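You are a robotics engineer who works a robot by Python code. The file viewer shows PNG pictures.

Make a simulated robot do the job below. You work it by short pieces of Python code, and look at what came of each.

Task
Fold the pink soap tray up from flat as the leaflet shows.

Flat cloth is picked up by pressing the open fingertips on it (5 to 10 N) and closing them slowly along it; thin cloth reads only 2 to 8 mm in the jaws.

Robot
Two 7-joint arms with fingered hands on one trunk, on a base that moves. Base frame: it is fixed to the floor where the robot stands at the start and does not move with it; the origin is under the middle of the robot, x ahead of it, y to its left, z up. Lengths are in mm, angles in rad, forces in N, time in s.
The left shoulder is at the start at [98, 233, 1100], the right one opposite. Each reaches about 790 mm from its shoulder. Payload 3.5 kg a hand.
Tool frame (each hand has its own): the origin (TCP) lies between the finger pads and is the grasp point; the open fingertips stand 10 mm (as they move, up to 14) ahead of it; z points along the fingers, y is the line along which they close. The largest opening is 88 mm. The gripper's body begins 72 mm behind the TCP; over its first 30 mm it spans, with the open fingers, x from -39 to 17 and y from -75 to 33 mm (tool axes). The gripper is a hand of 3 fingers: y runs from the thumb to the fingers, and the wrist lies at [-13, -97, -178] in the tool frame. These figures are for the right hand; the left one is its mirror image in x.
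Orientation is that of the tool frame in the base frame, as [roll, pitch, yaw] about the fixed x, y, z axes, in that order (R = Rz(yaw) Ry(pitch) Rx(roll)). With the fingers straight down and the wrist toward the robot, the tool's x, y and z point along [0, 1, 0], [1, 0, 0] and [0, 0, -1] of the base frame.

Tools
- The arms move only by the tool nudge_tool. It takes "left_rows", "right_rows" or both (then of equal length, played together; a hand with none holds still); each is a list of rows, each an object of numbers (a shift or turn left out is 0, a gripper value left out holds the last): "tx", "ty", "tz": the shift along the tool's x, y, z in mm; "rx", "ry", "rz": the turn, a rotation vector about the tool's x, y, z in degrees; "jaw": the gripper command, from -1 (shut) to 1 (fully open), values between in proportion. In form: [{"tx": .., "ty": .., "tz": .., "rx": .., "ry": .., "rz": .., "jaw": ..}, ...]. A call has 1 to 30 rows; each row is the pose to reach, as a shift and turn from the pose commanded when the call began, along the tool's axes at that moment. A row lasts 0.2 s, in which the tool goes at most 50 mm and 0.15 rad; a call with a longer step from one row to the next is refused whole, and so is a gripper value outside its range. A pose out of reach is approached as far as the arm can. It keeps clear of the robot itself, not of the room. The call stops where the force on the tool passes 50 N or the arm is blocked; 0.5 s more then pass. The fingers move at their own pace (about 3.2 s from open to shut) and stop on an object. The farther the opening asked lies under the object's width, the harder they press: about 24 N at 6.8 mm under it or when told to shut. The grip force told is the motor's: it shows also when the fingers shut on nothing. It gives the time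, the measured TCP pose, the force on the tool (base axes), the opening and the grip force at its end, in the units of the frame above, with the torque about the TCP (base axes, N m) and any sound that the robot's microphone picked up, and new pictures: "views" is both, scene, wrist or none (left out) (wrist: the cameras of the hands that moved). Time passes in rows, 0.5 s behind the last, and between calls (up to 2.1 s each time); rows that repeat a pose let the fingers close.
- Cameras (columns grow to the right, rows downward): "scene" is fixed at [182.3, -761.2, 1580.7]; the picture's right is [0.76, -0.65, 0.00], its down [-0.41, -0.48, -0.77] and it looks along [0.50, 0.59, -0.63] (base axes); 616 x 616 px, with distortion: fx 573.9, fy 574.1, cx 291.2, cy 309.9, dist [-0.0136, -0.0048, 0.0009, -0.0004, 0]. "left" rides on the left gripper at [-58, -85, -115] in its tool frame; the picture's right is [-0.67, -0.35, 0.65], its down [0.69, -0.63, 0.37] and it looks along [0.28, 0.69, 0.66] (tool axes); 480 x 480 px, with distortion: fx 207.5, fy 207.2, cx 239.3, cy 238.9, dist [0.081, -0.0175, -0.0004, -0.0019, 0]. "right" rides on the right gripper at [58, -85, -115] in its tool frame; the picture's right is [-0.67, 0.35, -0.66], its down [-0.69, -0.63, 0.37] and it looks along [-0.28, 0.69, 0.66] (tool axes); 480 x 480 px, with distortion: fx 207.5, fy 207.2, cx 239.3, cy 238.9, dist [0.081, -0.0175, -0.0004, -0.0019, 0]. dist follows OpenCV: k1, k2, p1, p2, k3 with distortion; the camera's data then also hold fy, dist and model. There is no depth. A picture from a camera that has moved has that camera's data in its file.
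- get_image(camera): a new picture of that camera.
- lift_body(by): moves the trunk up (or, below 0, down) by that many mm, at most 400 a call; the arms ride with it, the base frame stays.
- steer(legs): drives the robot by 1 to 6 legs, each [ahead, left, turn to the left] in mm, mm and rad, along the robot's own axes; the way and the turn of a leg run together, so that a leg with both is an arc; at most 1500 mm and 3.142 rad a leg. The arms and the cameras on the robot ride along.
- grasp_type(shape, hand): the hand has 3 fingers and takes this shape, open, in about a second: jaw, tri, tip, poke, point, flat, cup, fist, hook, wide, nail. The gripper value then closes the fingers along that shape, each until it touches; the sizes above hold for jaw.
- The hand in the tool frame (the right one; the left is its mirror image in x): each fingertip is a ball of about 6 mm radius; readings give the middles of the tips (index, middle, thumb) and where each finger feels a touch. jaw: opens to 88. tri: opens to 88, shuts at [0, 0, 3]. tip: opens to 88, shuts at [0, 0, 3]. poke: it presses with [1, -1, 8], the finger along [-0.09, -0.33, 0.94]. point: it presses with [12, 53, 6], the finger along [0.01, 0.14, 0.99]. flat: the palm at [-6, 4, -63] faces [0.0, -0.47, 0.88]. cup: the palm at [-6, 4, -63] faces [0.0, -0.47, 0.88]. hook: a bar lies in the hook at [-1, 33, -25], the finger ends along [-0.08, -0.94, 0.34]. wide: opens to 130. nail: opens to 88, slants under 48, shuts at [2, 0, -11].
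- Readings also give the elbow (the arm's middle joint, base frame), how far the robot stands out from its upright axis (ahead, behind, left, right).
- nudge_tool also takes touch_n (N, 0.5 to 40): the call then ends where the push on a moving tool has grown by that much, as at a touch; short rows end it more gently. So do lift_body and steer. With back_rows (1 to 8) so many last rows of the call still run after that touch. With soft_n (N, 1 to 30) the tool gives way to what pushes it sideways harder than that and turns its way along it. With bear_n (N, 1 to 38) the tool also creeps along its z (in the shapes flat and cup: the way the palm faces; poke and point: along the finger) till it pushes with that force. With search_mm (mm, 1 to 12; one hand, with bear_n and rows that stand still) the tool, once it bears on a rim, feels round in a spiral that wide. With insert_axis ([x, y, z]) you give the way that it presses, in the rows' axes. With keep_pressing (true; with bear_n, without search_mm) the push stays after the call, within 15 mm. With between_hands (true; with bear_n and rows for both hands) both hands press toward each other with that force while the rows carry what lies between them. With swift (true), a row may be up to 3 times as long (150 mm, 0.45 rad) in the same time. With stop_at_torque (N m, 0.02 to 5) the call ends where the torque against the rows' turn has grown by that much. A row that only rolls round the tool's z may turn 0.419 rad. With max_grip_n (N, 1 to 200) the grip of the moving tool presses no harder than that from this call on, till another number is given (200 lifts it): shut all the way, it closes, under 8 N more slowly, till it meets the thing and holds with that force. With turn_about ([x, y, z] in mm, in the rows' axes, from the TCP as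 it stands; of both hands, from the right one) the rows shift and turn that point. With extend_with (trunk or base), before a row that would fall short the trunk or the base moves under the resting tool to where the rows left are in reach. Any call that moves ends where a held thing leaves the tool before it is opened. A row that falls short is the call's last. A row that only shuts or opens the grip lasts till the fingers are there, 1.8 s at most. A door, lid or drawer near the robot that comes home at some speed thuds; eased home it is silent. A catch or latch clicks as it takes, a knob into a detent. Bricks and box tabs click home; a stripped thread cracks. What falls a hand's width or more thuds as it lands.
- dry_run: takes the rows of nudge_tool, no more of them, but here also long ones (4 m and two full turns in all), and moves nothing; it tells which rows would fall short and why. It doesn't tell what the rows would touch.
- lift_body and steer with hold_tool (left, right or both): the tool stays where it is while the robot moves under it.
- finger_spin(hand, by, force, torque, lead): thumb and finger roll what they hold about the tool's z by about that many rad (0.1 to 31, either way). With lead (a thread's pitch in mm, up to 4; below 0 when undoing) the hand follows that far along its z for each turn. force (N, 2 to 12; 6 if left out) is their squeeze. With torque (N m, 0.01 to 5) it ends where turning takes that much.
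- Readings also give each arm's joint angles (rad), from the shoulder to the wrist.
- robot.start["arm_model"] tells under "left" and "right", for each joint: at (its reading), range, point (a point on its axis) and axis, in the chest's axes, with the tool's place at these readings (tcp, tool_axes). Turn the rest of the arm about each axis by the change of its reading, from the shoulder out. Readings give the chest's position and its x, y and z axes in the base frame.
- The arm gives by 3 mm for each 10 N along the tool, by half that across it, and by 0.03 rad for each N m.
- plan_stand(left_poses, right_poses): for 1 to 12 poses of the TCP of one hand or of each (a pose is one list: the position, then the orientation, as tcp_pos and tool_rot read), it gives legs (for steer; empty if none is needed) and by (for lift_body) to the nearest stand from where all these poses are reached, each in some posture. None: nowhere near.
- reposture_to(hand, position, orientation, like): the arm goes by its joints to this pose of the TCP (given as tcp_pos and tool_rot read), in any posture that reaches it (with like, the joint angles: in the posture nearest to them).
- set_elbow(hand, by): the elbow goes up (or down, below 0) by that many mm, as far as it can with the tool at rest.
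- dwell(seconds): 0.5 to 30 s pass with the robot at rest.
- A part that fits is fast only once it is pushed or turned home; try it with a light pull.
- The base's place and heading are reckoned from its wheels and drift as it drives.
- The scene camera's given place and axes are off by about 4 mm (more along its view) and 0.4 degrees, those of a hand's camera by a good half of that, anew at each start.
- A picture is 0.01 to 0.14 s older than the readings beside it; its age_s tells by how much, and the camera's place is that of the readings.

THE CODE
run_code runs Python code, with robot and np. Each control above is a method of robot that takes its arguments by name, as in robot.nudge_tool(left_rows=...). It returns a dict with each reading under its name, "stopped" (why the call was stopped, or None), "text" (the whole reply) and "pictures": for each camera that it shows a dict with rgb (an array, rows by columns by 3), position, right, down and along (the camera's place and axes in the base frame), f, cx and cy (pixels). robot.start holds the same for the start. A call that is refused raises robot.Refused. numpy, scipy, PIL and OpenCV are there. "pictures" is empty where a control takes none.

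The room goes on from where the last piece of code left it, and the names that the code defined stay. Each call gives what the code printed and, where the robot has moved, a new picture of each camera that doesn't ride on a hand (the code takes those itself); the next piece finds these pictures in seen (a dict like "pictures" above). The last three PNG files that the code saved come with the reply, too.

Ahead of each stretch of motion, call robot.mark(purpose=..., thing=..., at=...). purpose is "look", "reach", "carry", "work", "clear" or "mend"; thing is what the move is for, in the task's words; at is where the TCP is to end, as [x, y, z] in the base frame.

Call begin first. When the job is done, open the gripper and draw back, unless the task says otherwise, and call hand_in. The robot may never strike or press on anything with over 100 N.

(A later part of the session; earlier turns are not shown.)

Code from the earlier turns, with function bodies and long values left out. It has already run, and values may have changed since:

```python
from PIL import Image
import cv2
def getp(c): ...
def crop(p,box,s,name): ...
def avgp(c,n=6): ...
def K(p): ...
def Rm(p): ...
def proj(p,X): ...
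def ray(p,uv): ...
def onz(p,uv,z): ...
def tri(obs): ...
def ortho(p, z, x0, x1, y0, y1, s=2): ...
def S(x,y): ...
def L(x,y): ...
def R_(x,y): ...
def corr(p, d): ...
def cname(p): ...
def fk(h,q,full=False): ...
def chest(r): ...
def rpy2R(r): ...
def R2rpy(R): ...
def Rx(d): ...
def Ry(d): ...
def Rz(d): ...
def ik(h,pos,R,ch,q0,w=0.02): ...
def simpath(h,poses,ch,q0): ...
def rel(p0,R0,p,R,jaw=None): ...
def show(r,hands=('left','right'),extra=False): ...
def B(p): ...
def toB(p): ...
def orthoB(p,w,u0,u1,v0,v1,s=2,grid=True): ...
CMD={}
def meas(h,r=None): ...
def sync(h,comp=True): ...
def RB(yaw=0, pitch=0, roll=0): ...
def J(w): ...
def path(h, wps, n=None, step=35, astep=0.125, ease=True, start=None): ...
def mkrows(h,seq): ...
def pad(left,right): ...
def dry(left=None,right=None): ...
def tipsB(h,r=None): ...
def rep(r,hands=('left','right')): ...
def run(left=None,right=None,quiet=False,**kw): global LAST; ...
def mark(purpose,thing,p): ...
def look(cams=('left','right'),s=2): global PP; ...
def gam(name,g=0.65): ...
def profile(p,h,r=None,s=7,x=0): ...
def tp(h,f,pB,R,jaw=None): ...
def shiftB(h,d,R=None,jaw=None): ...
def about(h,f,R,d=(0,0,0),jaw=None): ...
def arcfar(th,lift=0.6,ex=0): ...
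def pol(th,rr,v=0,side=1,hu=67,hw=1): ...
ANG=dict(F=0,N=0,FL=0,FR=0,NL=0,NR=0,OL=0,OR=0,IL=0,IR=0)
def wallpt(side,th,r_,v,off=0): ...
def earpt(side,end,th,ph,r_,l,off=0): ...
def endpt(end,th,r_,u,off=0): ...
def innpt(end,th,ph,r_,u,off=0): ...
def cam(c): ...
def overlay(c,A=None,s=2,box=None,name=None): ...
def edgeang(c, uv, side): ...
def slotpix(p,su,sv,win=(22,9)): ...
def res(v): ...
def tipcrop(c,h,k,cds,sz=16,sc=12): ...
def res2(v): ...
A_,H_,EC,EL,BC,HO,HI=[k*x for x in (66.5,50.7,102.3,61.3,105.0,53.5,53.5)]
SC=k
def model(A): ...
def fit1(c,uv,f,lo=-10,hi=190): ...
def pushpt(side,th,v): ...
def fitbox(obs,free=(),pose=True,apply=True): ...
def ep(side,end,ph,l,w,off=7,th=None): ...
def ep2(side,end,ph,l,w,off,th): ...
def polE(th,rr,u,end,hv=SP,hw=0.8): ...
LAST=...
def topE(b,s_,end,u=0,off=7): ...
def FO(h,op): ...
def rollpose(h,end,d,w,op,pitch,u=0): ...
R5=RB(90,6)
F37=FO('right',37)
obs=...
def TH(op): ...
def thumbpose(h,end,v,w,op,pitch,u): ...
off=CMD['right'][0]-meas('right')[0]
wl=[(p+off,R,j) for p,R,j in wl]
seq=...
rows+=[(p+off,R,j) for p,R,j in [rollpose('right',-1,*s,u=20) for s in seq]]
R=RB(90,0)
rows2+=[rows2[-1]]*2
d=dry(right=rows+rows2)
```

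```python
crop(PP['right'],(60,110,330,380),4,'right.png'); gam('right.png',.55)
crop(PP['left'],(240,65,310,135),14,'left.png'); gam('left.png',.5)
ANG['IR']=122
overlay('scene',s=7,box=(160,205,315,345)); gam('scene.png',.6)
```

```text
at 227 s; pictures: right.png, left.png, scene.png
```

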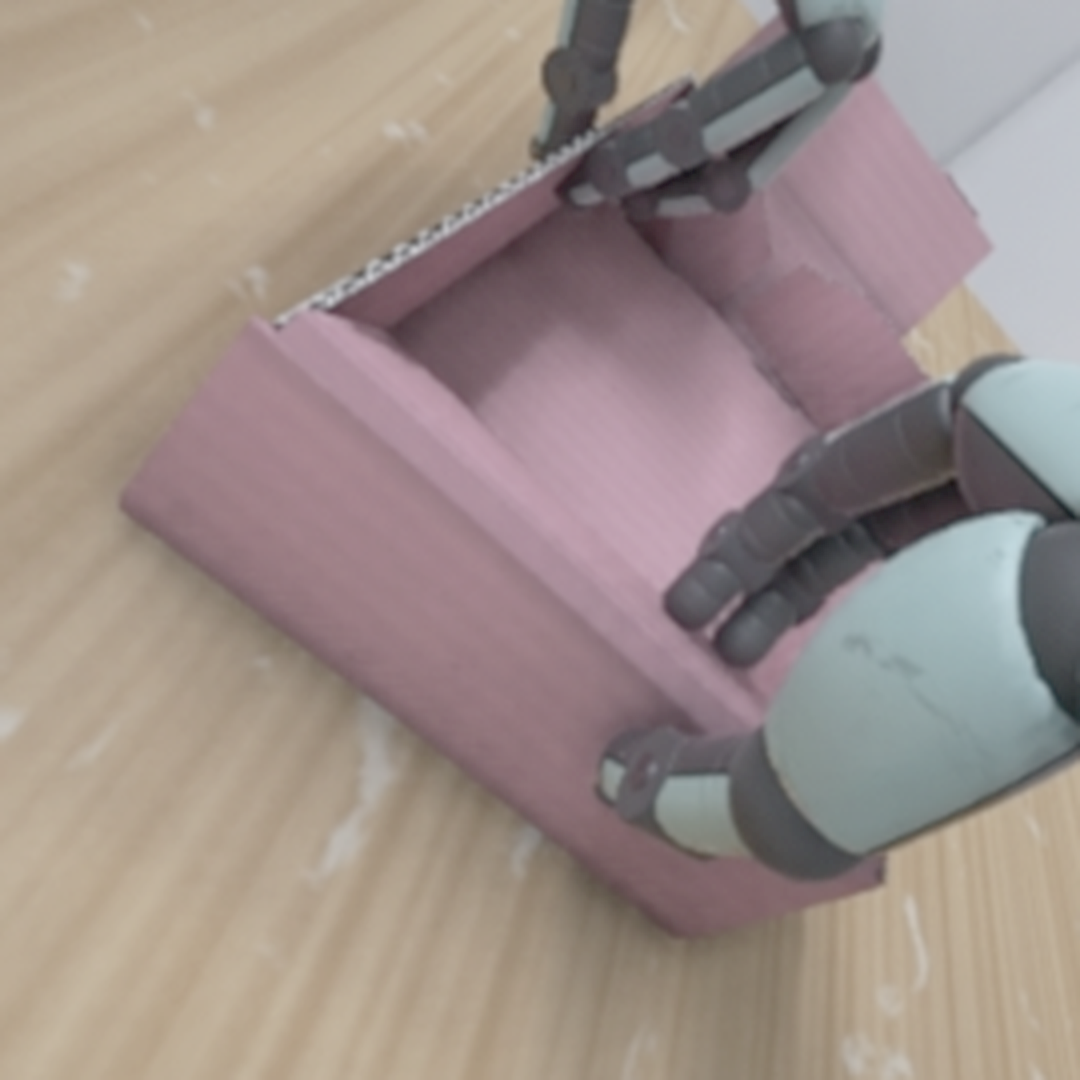

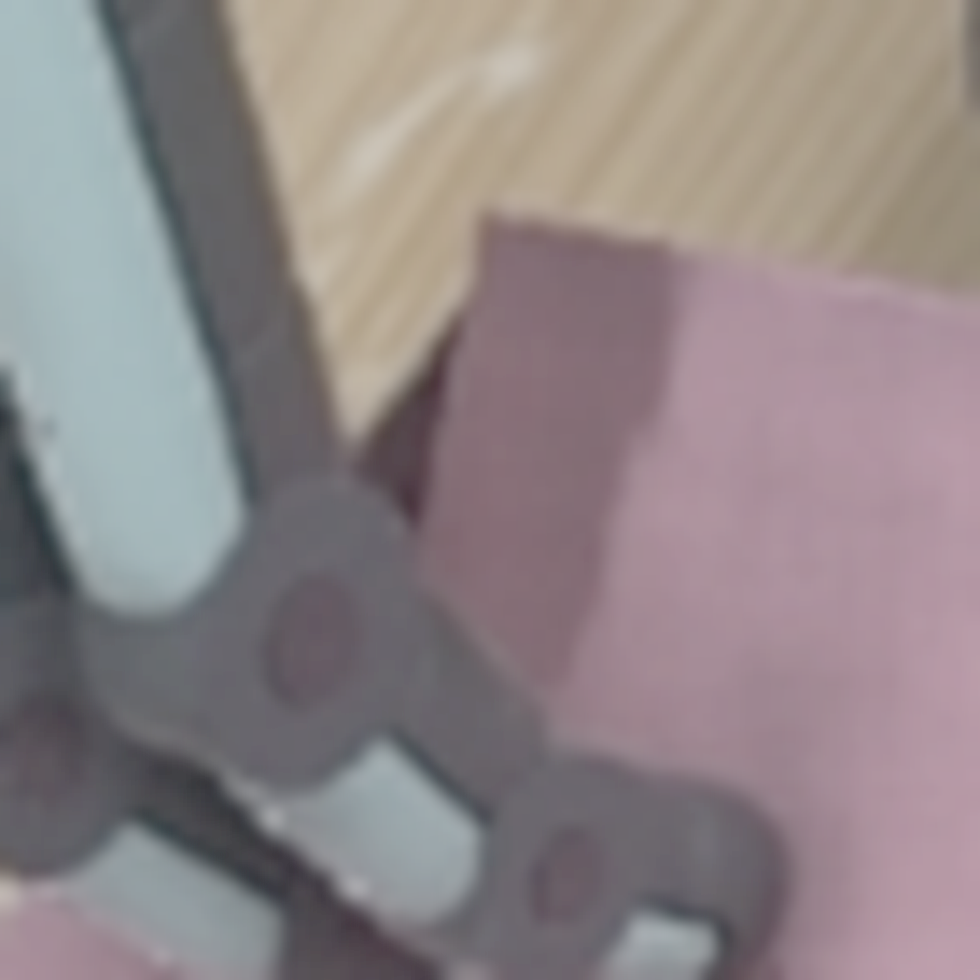

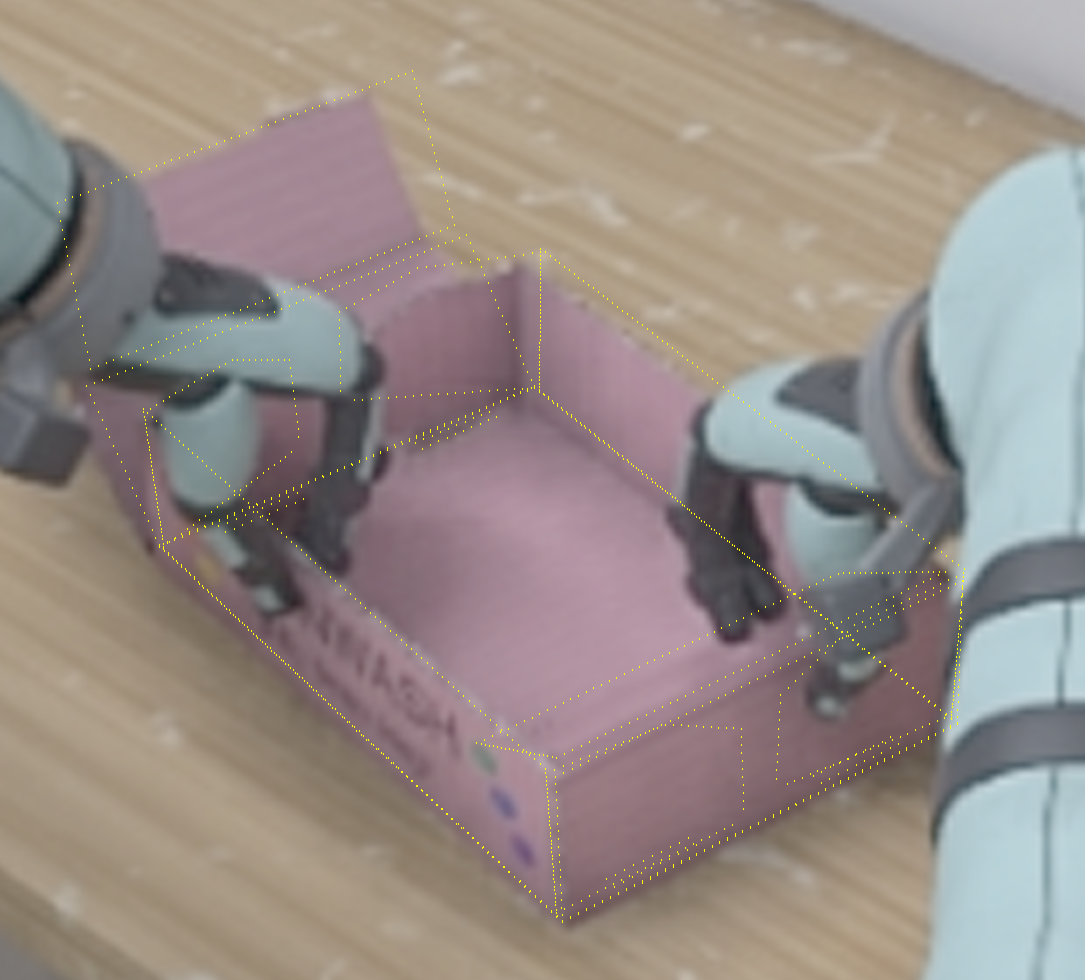

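```python
def px(x,y,s,x0,y0): return ((x/s+x0)*2,(y/s+y0)*2)
obs=[('right',px(120,503,4,60,110),[-67.4,-107.0,0.5]),('right',px(680,938,4,60,110),[67.4,-107.0,0.5]),
('right',px(277,322,4,60,110),lambda A:wallpt(-1,A['N'],H_,-EC)),('right',px(690,79,4,60,110),lambda A:wallpt(-1,A['N'],H_,EC)),('right',px(884,882,4,60,110),lambda A:wallpt(1,A['F'],H_,-EC-1,1)),
('right',px(252,320,4,60,110),lambda A:endpt(-1,A['OR'],HO-2.2,-67.4,0.5)),
('scene',px(566,922,7,160,205),[-67.4,-107.0,0.5]),('scene',px(518,266,7,160,205),lambda A:wallpt(1,A['F'],H_,EC)),('scene',px(521,402,7,160,205),[66.5,103,2])]
fitbox(obs,free=('N','F','OR'))
rep(LAST)
overlay('right',s=4,box=(60,110,330,380)); gam('right.png',.6)
crop(PP['left'],(380,90,435,180),11,'left.png'); gam('left.png',.5)
```

```text
shift [0.66 2.35 1.29] {'N': np.float64(91.8), 'F': np.float64(89.6), 'OR': np.float64(89.6)} res [-0.8 -0.3 -0.6  0.2  0.6  0.2  1.1 -2.6 -0.8  0.3  0.2  0.3  0.8 -0.3
  0.1 -2.3  0.8 -1.9]
t 226.2 stopped: stopped in row 12 (right hand): the force on the tool changed by as much as was asked; the commanded pose now lies on the row's line, as far along as the tool got
  left B [-66.4  21.4  39.7] cmd [-67.6  21.6  38.3] F [-0.5, 1.6, 9.8] T [0.0, -0.03, 0.02] w 0.1 g 24.2 
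     tipsB [[-62.8, 16.5, 36.6], [-61.1, 29.5, 37.4], [-72.0, 20.8, 37.9]] q [ 1.57  0.74 -1.23  2.16  1.54 -2.05  2.34] elb [ 556.  334. 1074.]
  right B [ 15.9 -94.6  46.1] cmd [ 15.8 -94.3  46. ] F [0.5, -2.2, 0.1] T [0.0, -0.01, 0.0] w 33.0 g 7.9 
     tipsB [[11.6, -73.8, 45.5], [24.6, -73.0, 46.5], [16.1, -115.3, 41.3]] q [ 1.14  0.79 -0.59  1.57  2.14 -1.56 -0.28] elb [ 507. -383.  985.]
   left_still pressing with : 10
   left_touch : [[-5.4, 1.3, 4.1], [8.4, 0.2, 2.4], [-0.9, -1.7, 1.8]]
   right_touch : [[4.3, 16.6, 6.9], None, [0.4, -15.9, 3.2]]
   right joints allow a turn about the tool's z of : [2.269, -1.047]
   stopped in row 12 (right hand) : the force on the tool changed by as much as was asked; the commanded pose now lies on the row's line, as far along as the tool got
at 227 s; pictures: right.png, left.png
```

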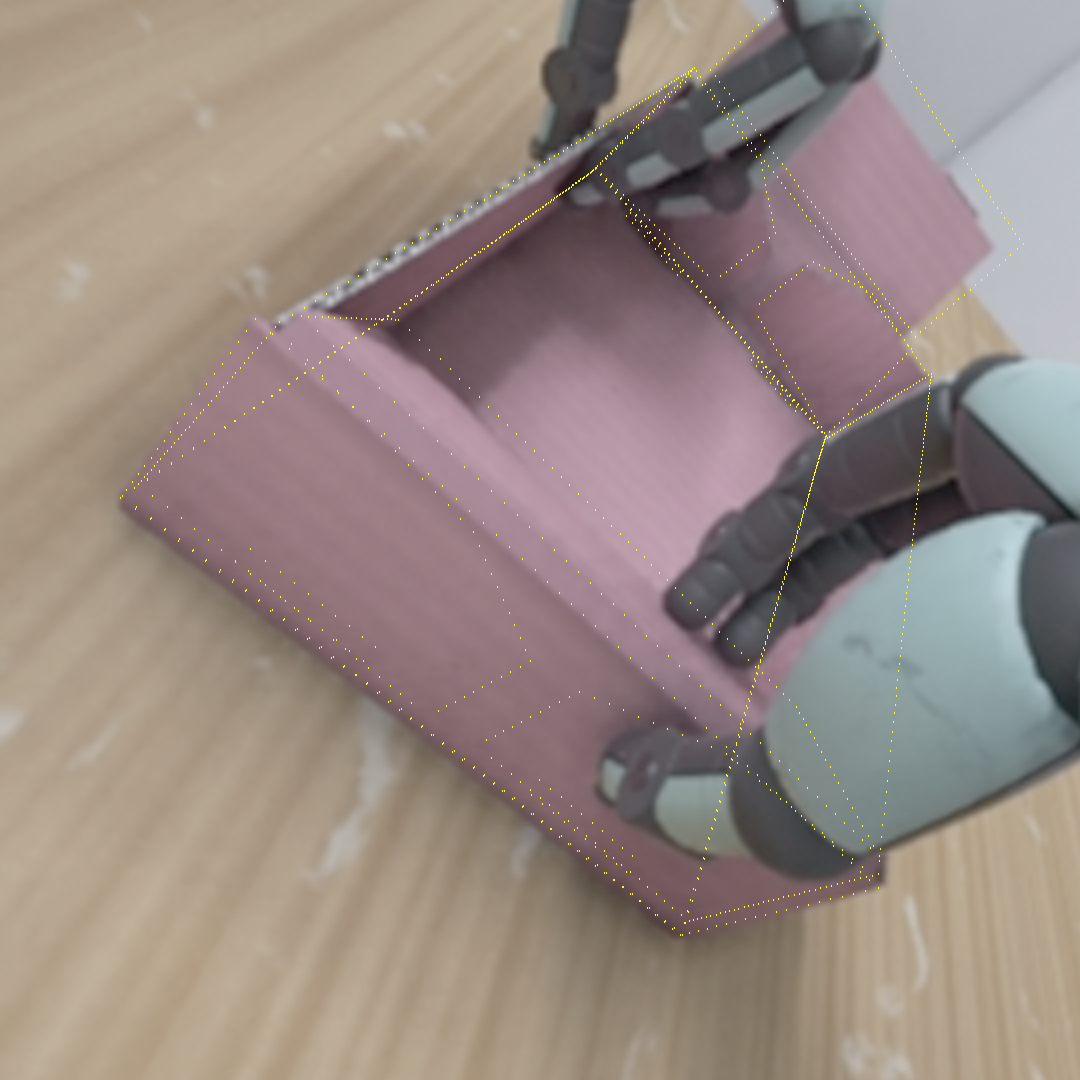

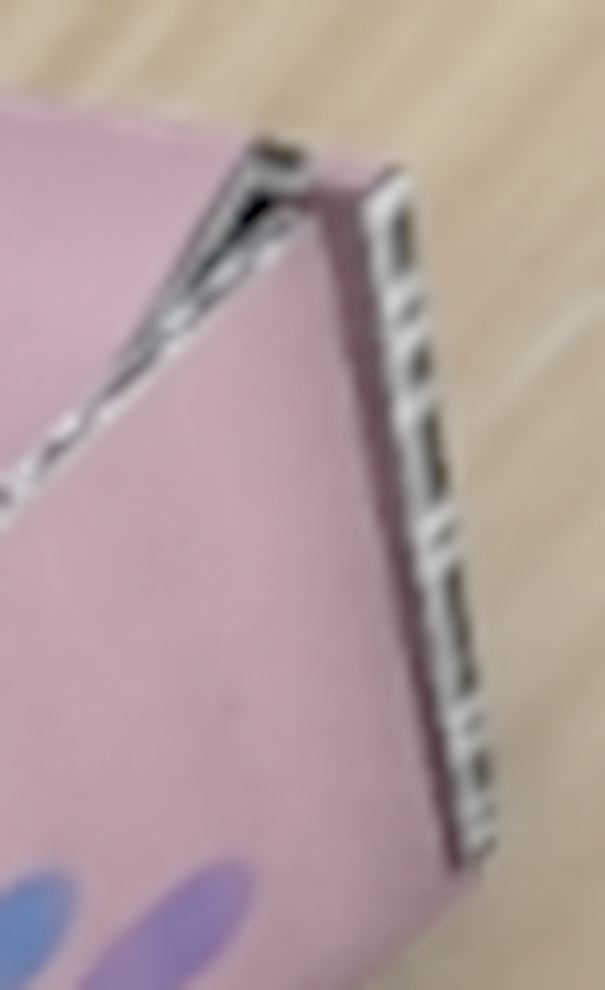

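```python
seq=[(34,48,37,9),(35.5,48.5,37,9),(36,48,37,9),(37,45,37,8.5),(37.5,41,37,8),(37,36,37,7),(34.5,31,34,6),(31.5,27,30.5,5),(28,23.5,26.5,4),(24.3,20.5,22,3),(21,18.4,17,2)]
rows=[rollpose('right',-1,*s,u=18) for s in seq]
rowsL=path('left',[shiftB('left',(-1.5,0,0))],n=2,ease=False)
R=RB(90,0)
rows2=[(B([16,-102.5,17.5]),RB(90,1),-1),(B([16,-105,16]),R,-1),(B([16,-107,15]),R,-1),(B([16,-109,14.5]),R,-1),(B([16,-110.5,14]),R,-1)]
rows2+=[rows2[-1]]*2
d=dry(left=rowsL,right=rows+rows2); print(len(rows),d)
if 'every row' in d:
    mark('mend','right end wall of the pink soap tray',rows2[-1][0])
    r=run(left=rowsL,right=rows,touch_n=13)
    if not r['stopped']: r=run(right=rows2)
    look(())
    ANG['OR']=88;ANG['IR']=180;ANG['N']=90
    crop(PP['left'],(240,60,440,200),5,'left.png'); gam('left.png',.5)
    overlay('right',s=4,box=(70,105,330,375)); gam('right.png',.6)
```

```text
11 every row is in reach
t 229.4 stopped: None
  left B [-68.9  22.1  39.8] cmd [-69.1  21.6  38.3] F [2.0, 3.9, 9.3] T [-0.02, -0.03, 0.06] w 0.1 g 24.0 
     tipsB [[-65.3, 17.2, 36.7], [-63.6, 30.3, 37.5], [-74.5, 21.5, 38.0]] q [ 1.57  0.74 -1.23  2.17  1.54 -2.05  2.35] elb [ 551.  332. 1076.]
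  right B [  14.1 -100.3   21.4] cmd [  16.  -100.3   20.9] F [0.1, -5.7, 1.7] T [0.0, 0.02, 0.02] w 20.3 g 13.5 
     tipsB [[8.7, -89.9, 21.0], [22.7, -87.6, 19.4], [14.4, -112.3, 19.8]] q [ 1.18  0.78 -0.67  1.55  2.1  -1.62 -0.24] elb [ 513. -380.  994.]
   left_touch : [[-5.4, 0.5, 4.4], [8.1, 0.5, 2.3], [-1.0, -0.3, 1.5]]
   right_touch : [[5.5, 5.3, 1.8], None, [-0.2, -8.4, 1.2]]
   left joints allow a turn about the tool's z of : [2.793, -0.524]
   right joints allow a turn about the tool's z of : [2.269, -1.047]
t 231.3 stopped: None
  left B [-69.7  24.1  39.9] cmd [-69.1  21.6  38.3] F [0.6, -0.8, 9.8] T [-0.05, -0.04, 0.05] w 0.1 g 24.0 
     tipsB [[-66.1, 19.2, 36.8], [-64.4, 32.3, 37.6], [-75.3, 23.5, 38.1]] q [ 1.57  0.74 -1.23  2.17  1.54 -2.05  2.35] elb [ 556.  333. 1072.]
  right B [  15.4 -105.4   20.4] cmd [  16.  -110.5   14. ] F [2.5, 6.0, 12.9] T [0.07, 0.02, -0.01] w 9.2 g 24.1 
     tipsB [[10.3, -97.3, 18.3], [25.1, -97.3, 19.4], [17.1, -110.3, 20.6]] q [ 1.18  0.79 -0.68  1.54  2.1  -1.63 -0.24] elb [ 513. -381.  990.]
   left_mean force : [1.02, -0.63, 10.57]
   left_touch : [[-4.5, 0.8, 4.6], [7.2, 0.3, 2.3], [-0.7, -0.3, 2.3]]
   right_mean force : [2.37, 5.2, 12.2]
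   right_touch : [[4.6, 4.4, 1.3], [-9.6, 4.9, 1.7], [-0.2, -2.8, 0.0]]
   right joints allow a turn about the tool's z of : [2.269, -1.222]
at 231 s; pictures: scene, left.png, right.png
```

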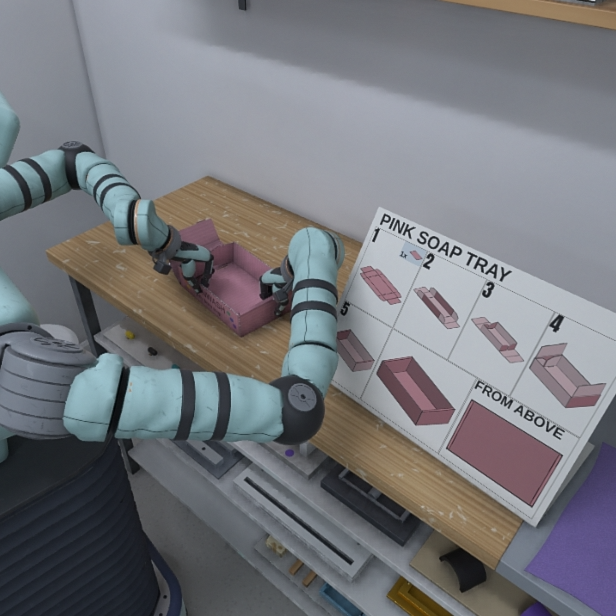

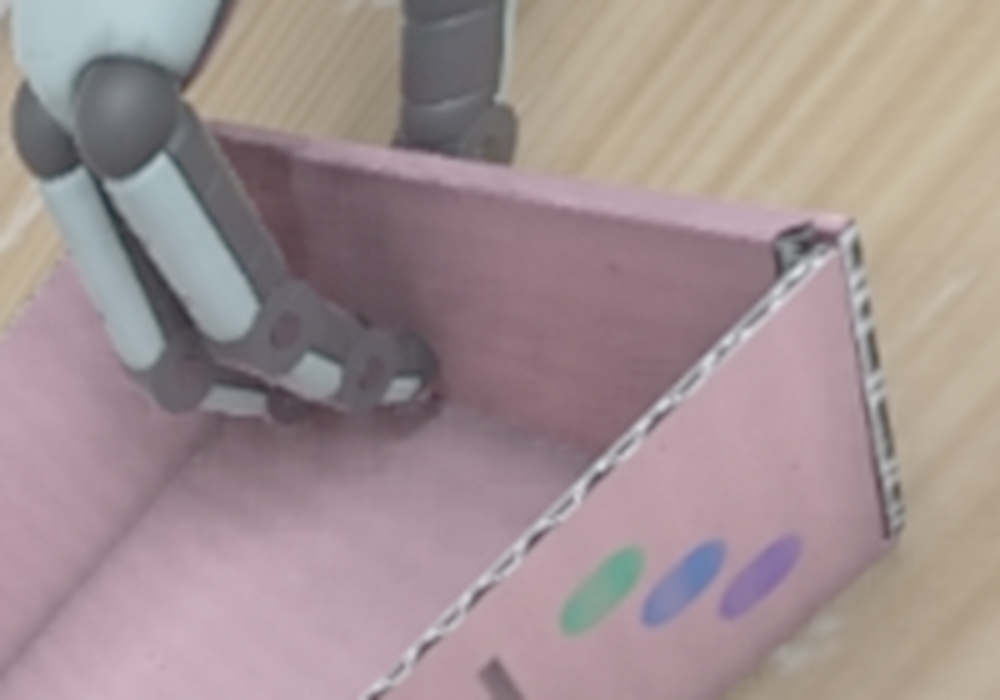

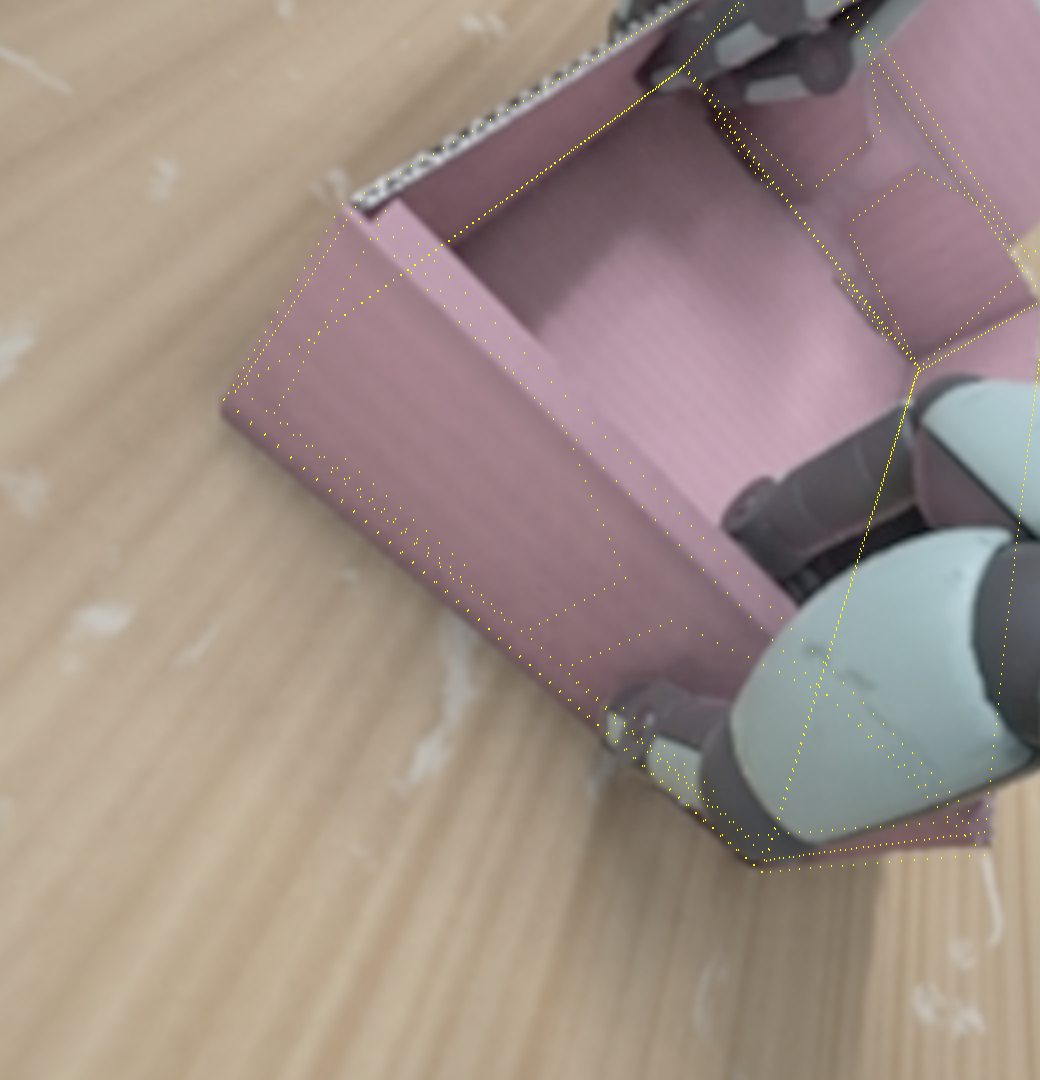

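```python
FL=FO('left',37)
first=[shiftB('left',(0,0,3),jaw=J(37)),shiftB('left',(0,0,8),jaw=J(37))]
wl=[(B([-68,20,66]),RB(-4),J(37)),(B([-52,-25,78]),RB(-55),J(37)),tp('left',FL,[-38,-97,72],RB(-88,3),J(37)),tp('left',FL,[-38,-100.5,66.5],RB(-90,3),J(37))]
rowsL=first+path('left',wl,start=first[-1][:2])
d=dry(left=rowsL); print(len(rowsL),d)
if 'every row' in d:
    mark('reach','top of the right inner wall of the pink soap tray',wl[-1][0])
    r=run(left=rowsL)
    look(())
    overlay('left',s=2); gam('left.png',.7)
    overlay('right',s=4,box=(90,85,330,355)); gam('right.png',.6)
    print((proj(cam('right'),B(tipsB('left')))+.5-[90,85])*4)
```

```text
18 every row is in reach
t 235.4 stopped: None
  left B [-41.7 -75.1  66.5] cmd [-40.  -75.6  68.2] F [-0.7, 1.2, -0.1] T [0.01, 0.02, 0.01] w 36.9 g 0.0 
     tipsB [[-46.2, -98.8, 65.5], [-32.2, -99.4, 64.7], [-41.4, -50.3, 62.8]] q [ 1.39  0.5  -0.83  1.6   1.93 -1.5   0.07] elb [ 555.  285. 1011.]
  right B [  15.5 -107.2   18.8] cmd [  16.  -110.5   14. ] F [3.6, 2.4, 11.7] T [0.01, 0.04, 0.0] w 9.1 g 24.0 
     tipsB [[9.7, -100.3, 16.4], [24.5, -100.3, 18.8], [16.0, -112.7, 19.1]] q [ 1.18  0.79 -0.69  1.55  2.1  -1.63 -0.23] elb [ 509. -383.  994.]
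   right_touch : [[5.8, 4.0, 2.3], [-9.1, 4.5, 0.1], [-0.5, -1.5, -0.2]]
   left joints allow a turn about the tool's z of : [1.222, -2.443]
[[483.75802292 332.88149755]
 [554.73488296 422.72193631]
 [624.60168882 246.17442022]]
at 235 s; pictures: scene, left.png, right.png
```

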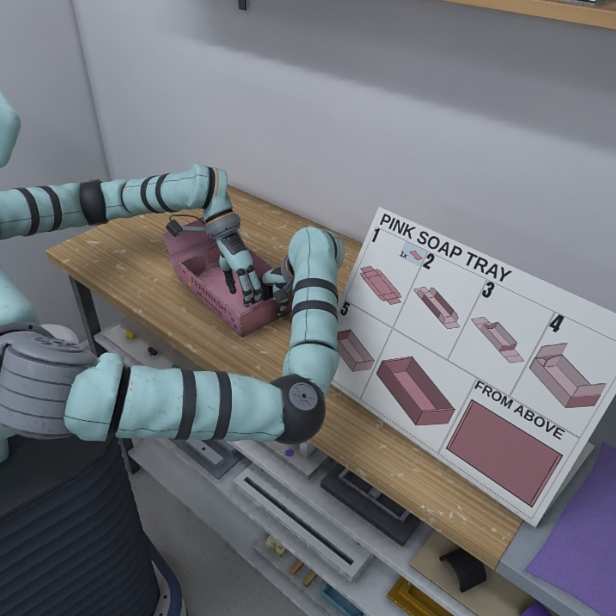

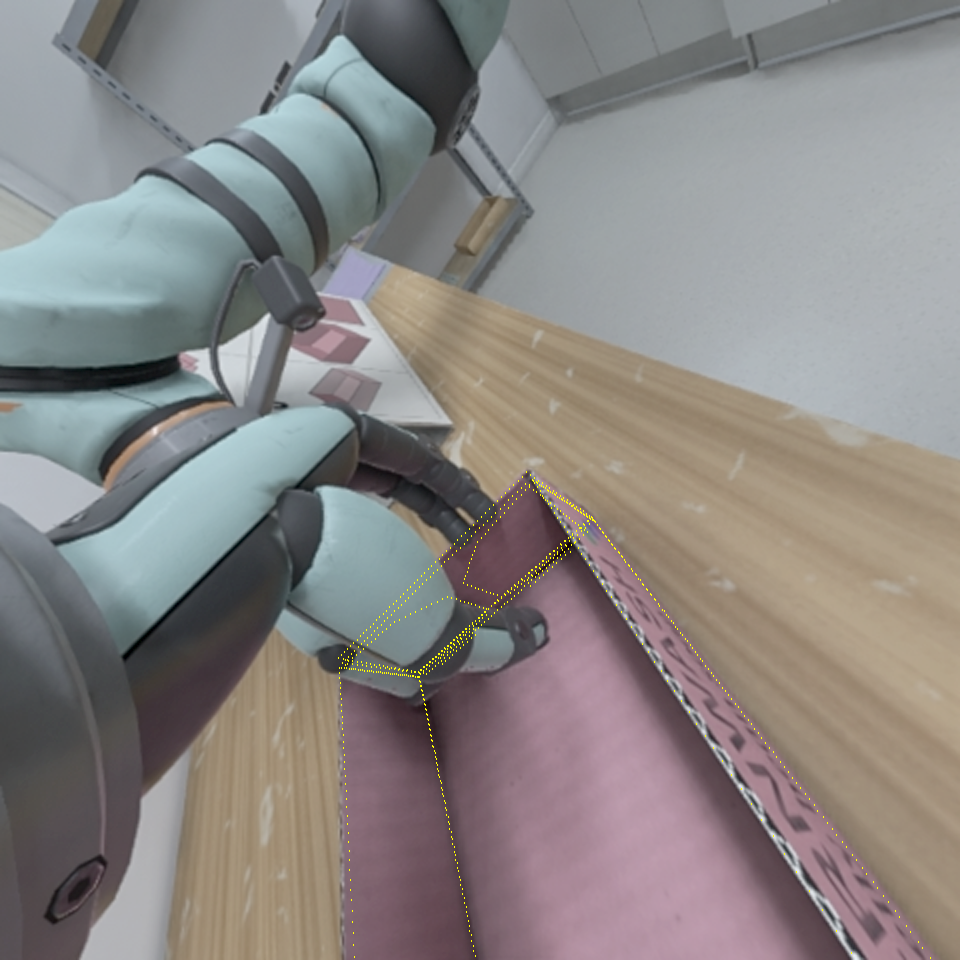

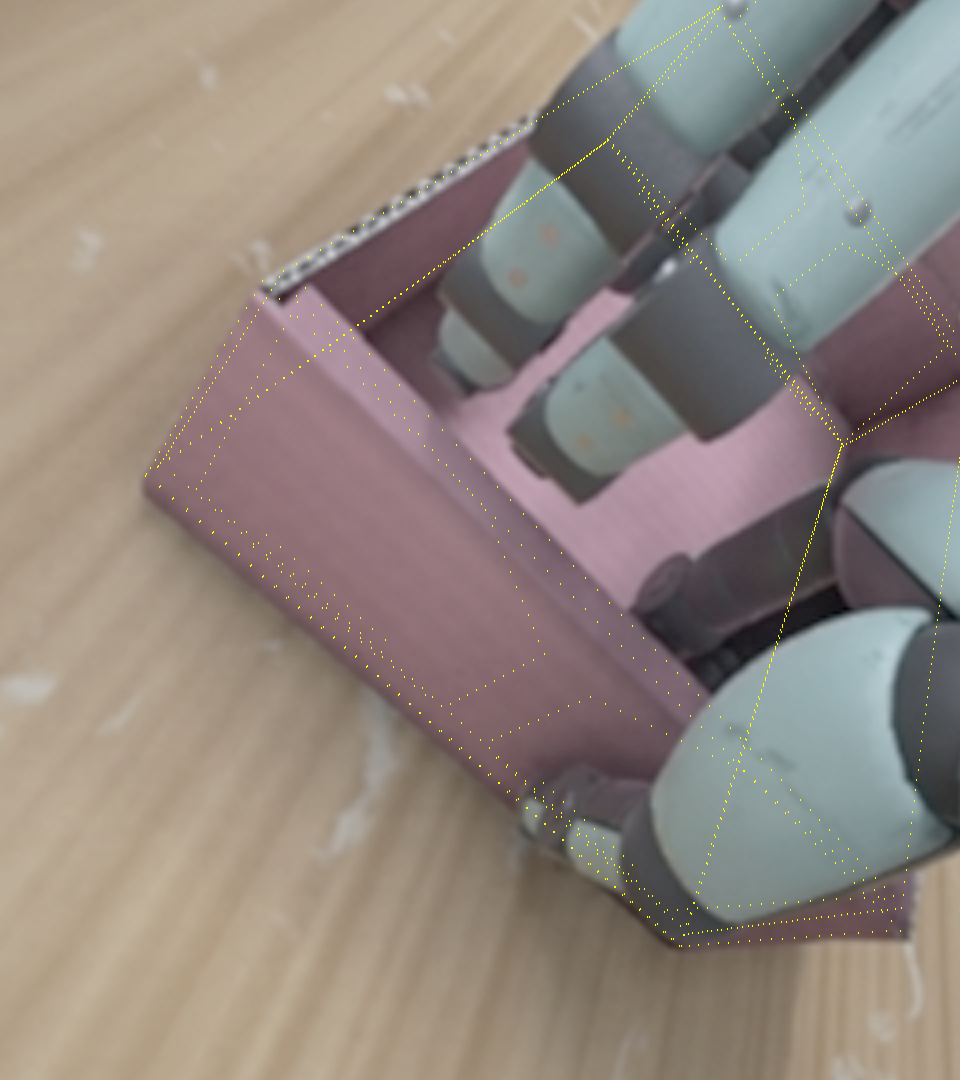

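```python
def draw(c,pts,s,box,name,g=.6):
    p=cam(c); im=cv2.resize(p['rgb'],None,fx=s,fy=s,interpolation=cv2.INTER_CUBIC)
    im=(255*(im/255.)**g).astype(np.uint8)
    for P,col in pts:
        for u,v in (proj(p,B(np.array(P,float)))+.5)*s-.5: cv2.circle(im,(int(round(u)),int(round(v))),2,col,-1)
    Image.fromarray(im).crop([b*s for b in box]).save(name)
us=np.arange(-64,0,4.)
pts=[([[u,-100,56] for u in us],(255,255,0)),([[u,-109,54] for u in us],(0,255,0)),([[u,-102,2] for u in us],(0,255,255)),(tipsB('left'),(255,0,0))]
draw('left',pts,10,(205,215,305,315),'left.png')
draw('right',pts,8,(135,135,255,255),'right.png')
```

```text
at 235 s; pictures: left.png, right.png
```

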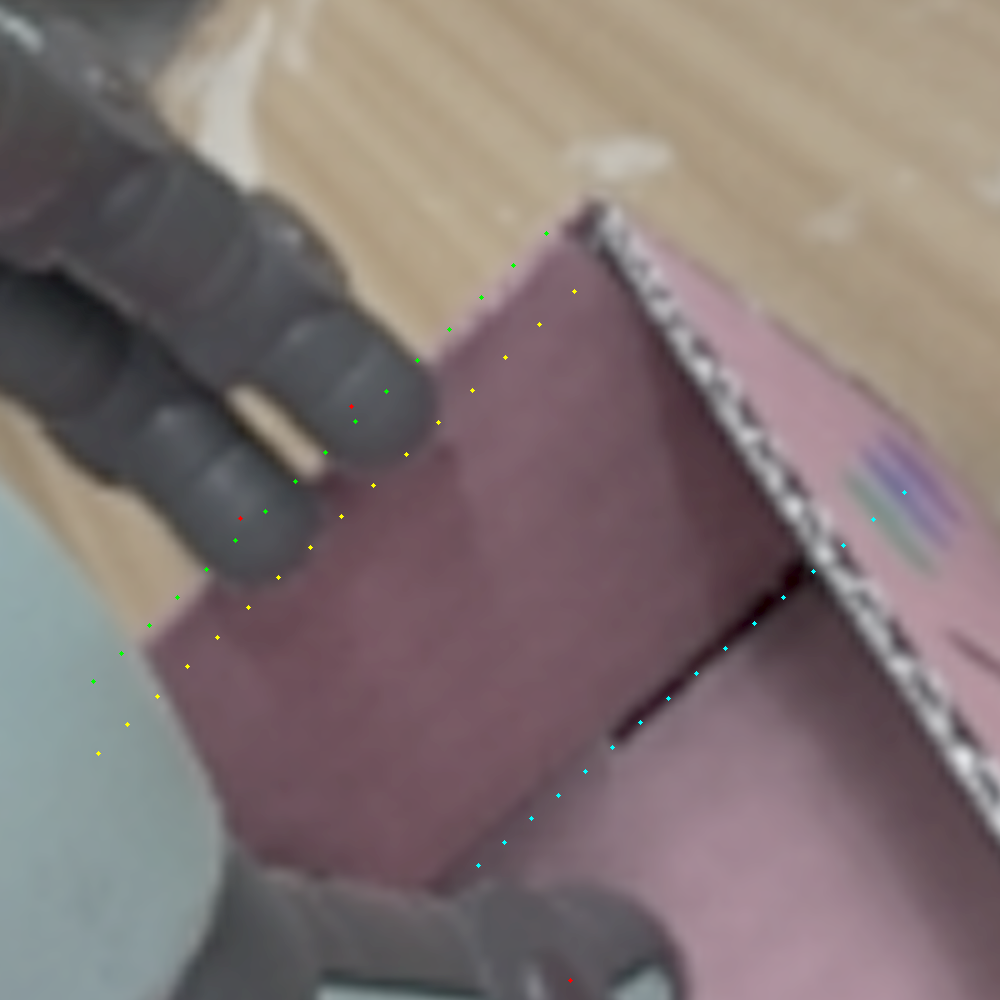

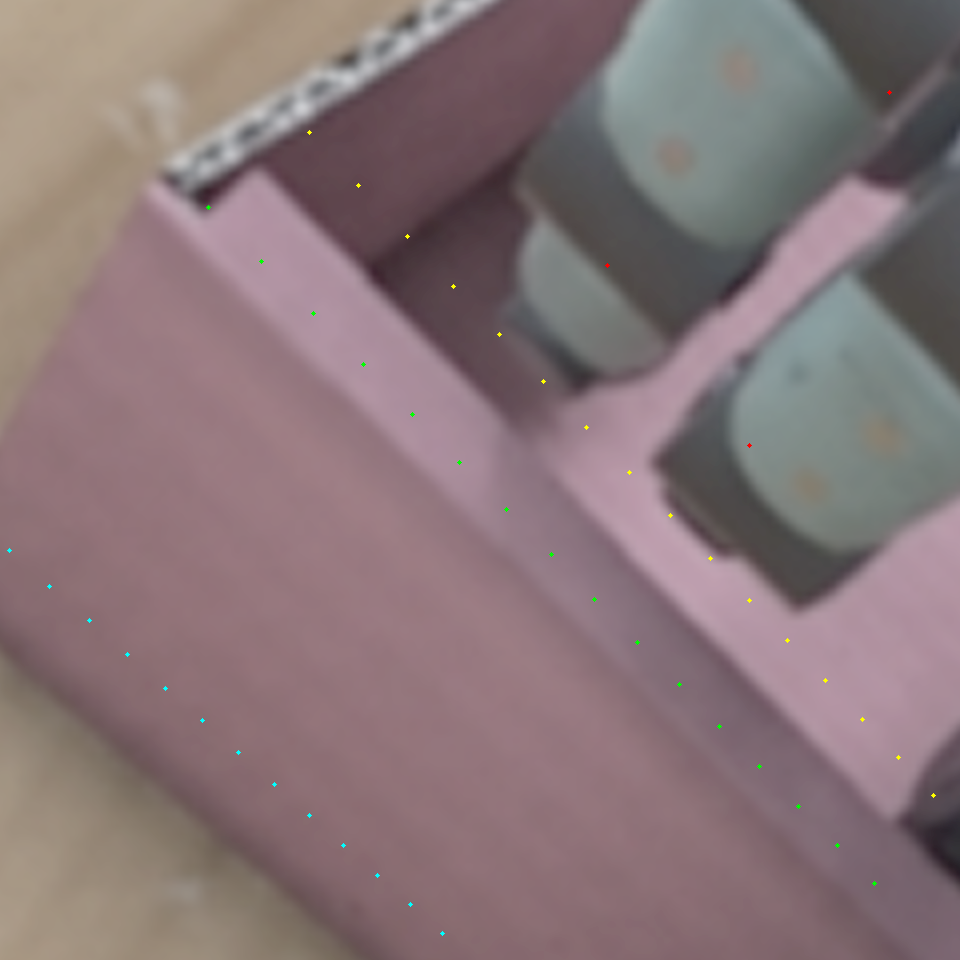

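```python
rows=path('left',[shiftB('left',(0,-7.7,0)),shiftB('left',(0,-8,-3))],n=3,ease=False)
mark('work','top of the right inner wall of the pink soap tray',shiftB('left',(0,-8,-7))[0])
r=run(left=rows)
r=run(left=[shiftB('left',(0,0,0))]*6,bear_n=18)
look(())
pts=[([[u,-105,56] for u in us],(255,255,0)),(tipsB('left'),(255,0,0))]
draw('left',pts,10,(205,215,305,315),'left.png')
draw('right',pts,8,(125,135,245,255),'right.png')
```

```text
t 236.3 stopped: None
  left B [-41.8 -82.5  64.1] cmd [-40.  -83.6  65.2] F [0.3, 0.3, 1.7] T [-0.06, 0.03, -0.02] w 36.9 g 0.1 
     tipsB [[-46.3, -106.2, 63.0], [-32.3, -106.8, 62.2], [-41.5, -57.7, 60.5]] q [ 1.4   0.48 -0.83  1.58  1.92 -1.49  0.07] elb [ 559.  276. 1011.]
  right B [  15.6 -107.4   18.7] cmd [  16.  -110.5   14. ] F [2.8, 2.2, 12.2] T [0.03, -0.02, -0.04] w 9.1 g 23.8 
     tipsB [[8.2, -100.0, 16.7], [24.6, -100.6, 18.7], [16.0, -112.9, 19.0]] q [ 1.18  0.79 -0.69  1.55  2.1  -1.63 -0.23] elb [ 509. -383.  994.]
   left_touch : [[-4.7, 24.5, 8.9], [6.4, 23.9, 9.3], None]
   right_touch : [[6.4, 3.3, 2.4], [-9.0, 3.3, 1.3], [-0.9, -2.1, -1.0]]
   left joints allow a turn about the tool's z of : [1.396, -2.443]
t 237.7 stopped: None
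  left B [-41.3 -83.1  62.9] cmd [-41.6 -83.3  57.1] F [2.2, 0.0, 19.3] T [-0.49, 0.02, 0.06] w 36.5 g 0.0 
     tipsB [[-46.5, -108.8, 60.7], [-31.8, -107.4, 61.5], [-41.0, -58.3, 58.8]] q [ 1.38  0.48 -0.83  1.58  1.9  -1.48  0.06] elb [ 556.  277. 1006.]
  right B [  15.8 -107.5   18.5] cmd [  16.  -110.5   14. ] F [5.6, 0.0, 12.0] T [0.05, 0.01, -0.03] w 9.5 g 23.5 
     tipsB [[8.4, -100.1, 16.5], [22.7, -99.9, 18.0], [14.9, -114.0, 19.0]] q [ 1.18  0.79 -0.69  1.54  2.1  -1.63 -0.24] elb [ 510. -381.  993.]
   left_mean force : [0.99, -0.08, 15.17]
   left_touch : [[-6.1, 25.3, 9.3], [7.2, 23.4, 8.5], None]
   right_mean force : [5.49, 1.17, 11.3]
   right_touch : [[6.8, 4.5, 2.0], [-6.3, 3.8, 2.5], [0.1, -2.7, 0.9]]
   left joints allow a turn about the tool's z of : [1.396, -2.443]
at 238 s; pictures: scene, left.png, right.png
```

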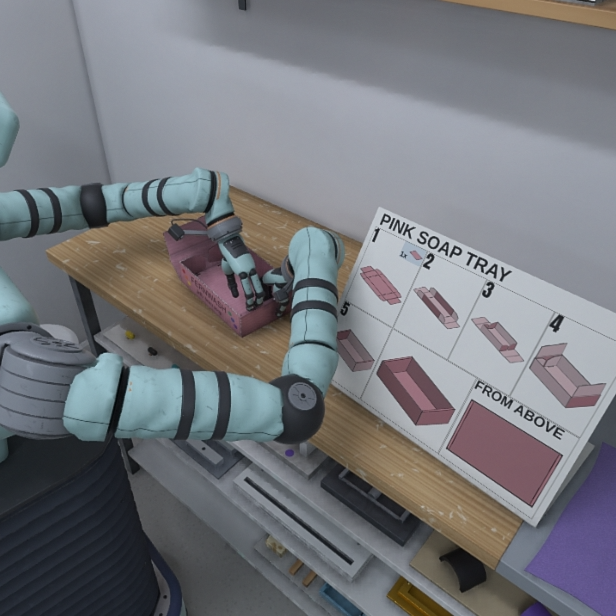

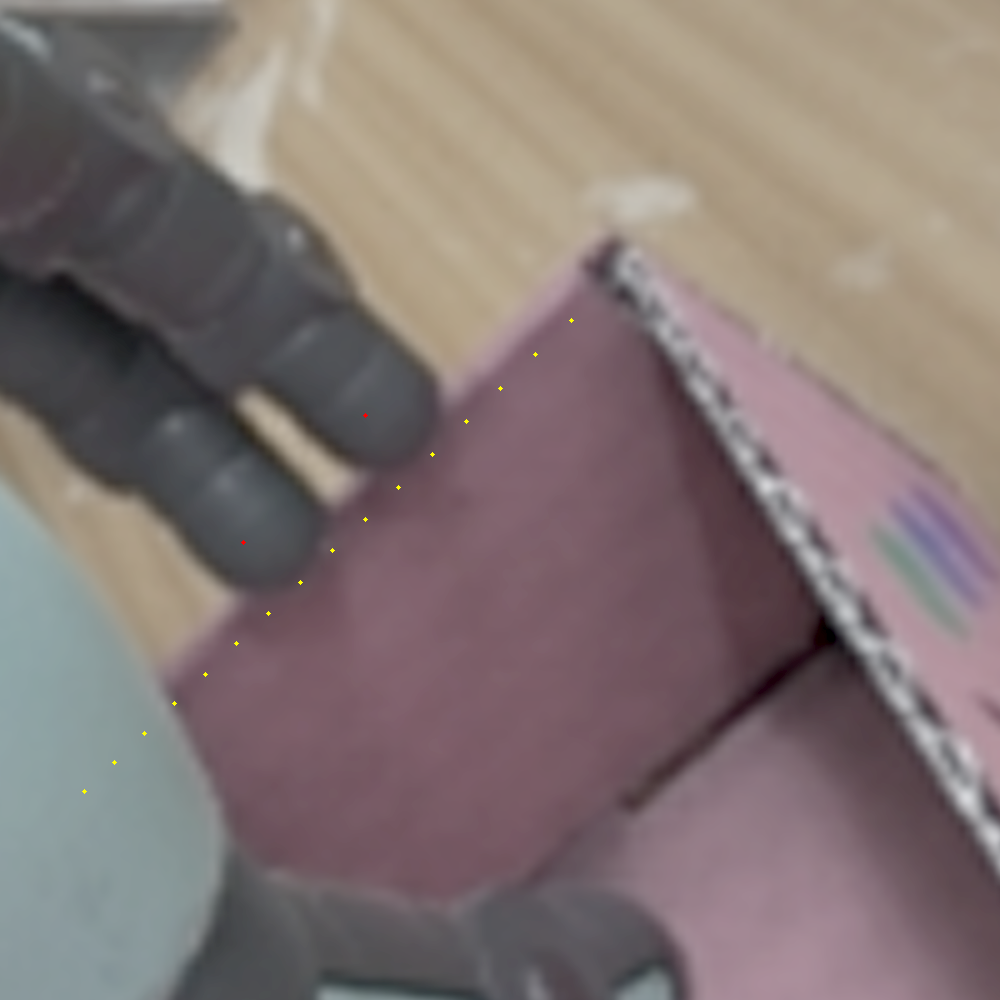

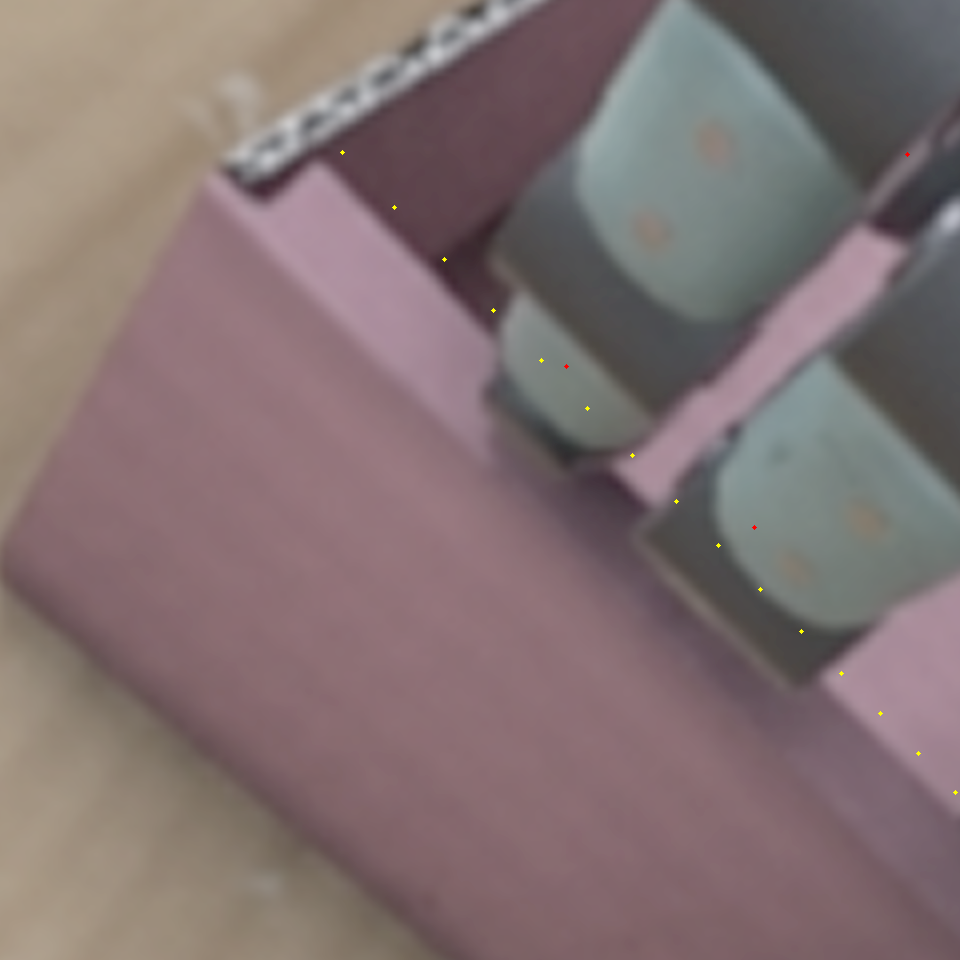

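```python
r=run(left=[shiftB('left',(0,0,0))]*6,bear_n=32)
look(())
pts=[([[u,-105,56] for u in us],(255,255,0)),(tipsB('left'),(255,0,0))]
draw('left',pts,10,(205,215,305,315),'left.png')
draw('right',pts,8,(125,135,245,255),'right.png')
```

```text
t 239.4 stopped: None
  left B [-42.2 -85.2  61.3] cmd [-42.3 -85.4  51.9] F [0.5, -1.5, 31.6] T [-0.84, 0.04, 0.02] w 38.5 g 0.1 
     tipsB [[-46.5, -111.2, 61.1], [-32.7, -109.5, 60.3], [-42.0, -59.1, 56.3]] q [ 1.37  0.48 -0.82  1.58  1.9  -1.46  0.04] elb [ 556.  278. 1005.]
  right B [  14.4 -107.9   19. ] cmd [  16.  -110.5   14. ] F [2.5, 2.5, 9.1] T [0.04, 0.01, 0.11] w 9.3 g 24.2 
     tipsB [[8.1, -101.5, 17.1], [25.5, -100.5, 18.4], [14.8, -115.0, 17.7]] q [ 1.18  0.79 -0.69  1.54  2.1  -1.63 -0.24] elb [ 513. -379.  993.]
   left_mean force : [1.36, -0.68, 28.57]
   left_touch : [[-8.5, 27.2, 10.7], [8.1, 25.5, 8.0], None]
   right_mean force : [6.17, 0.27, 9.83]
   right_touch : [[6.6, 2.4, 1.2], [-11.7, 2.9, 3.4], [0.4, -4.0, -0.3]]
   left joints allow a turn about the tool's z of : [1.396, -2.443]
at 239 s; pictures: scene, left.png, right.png
```

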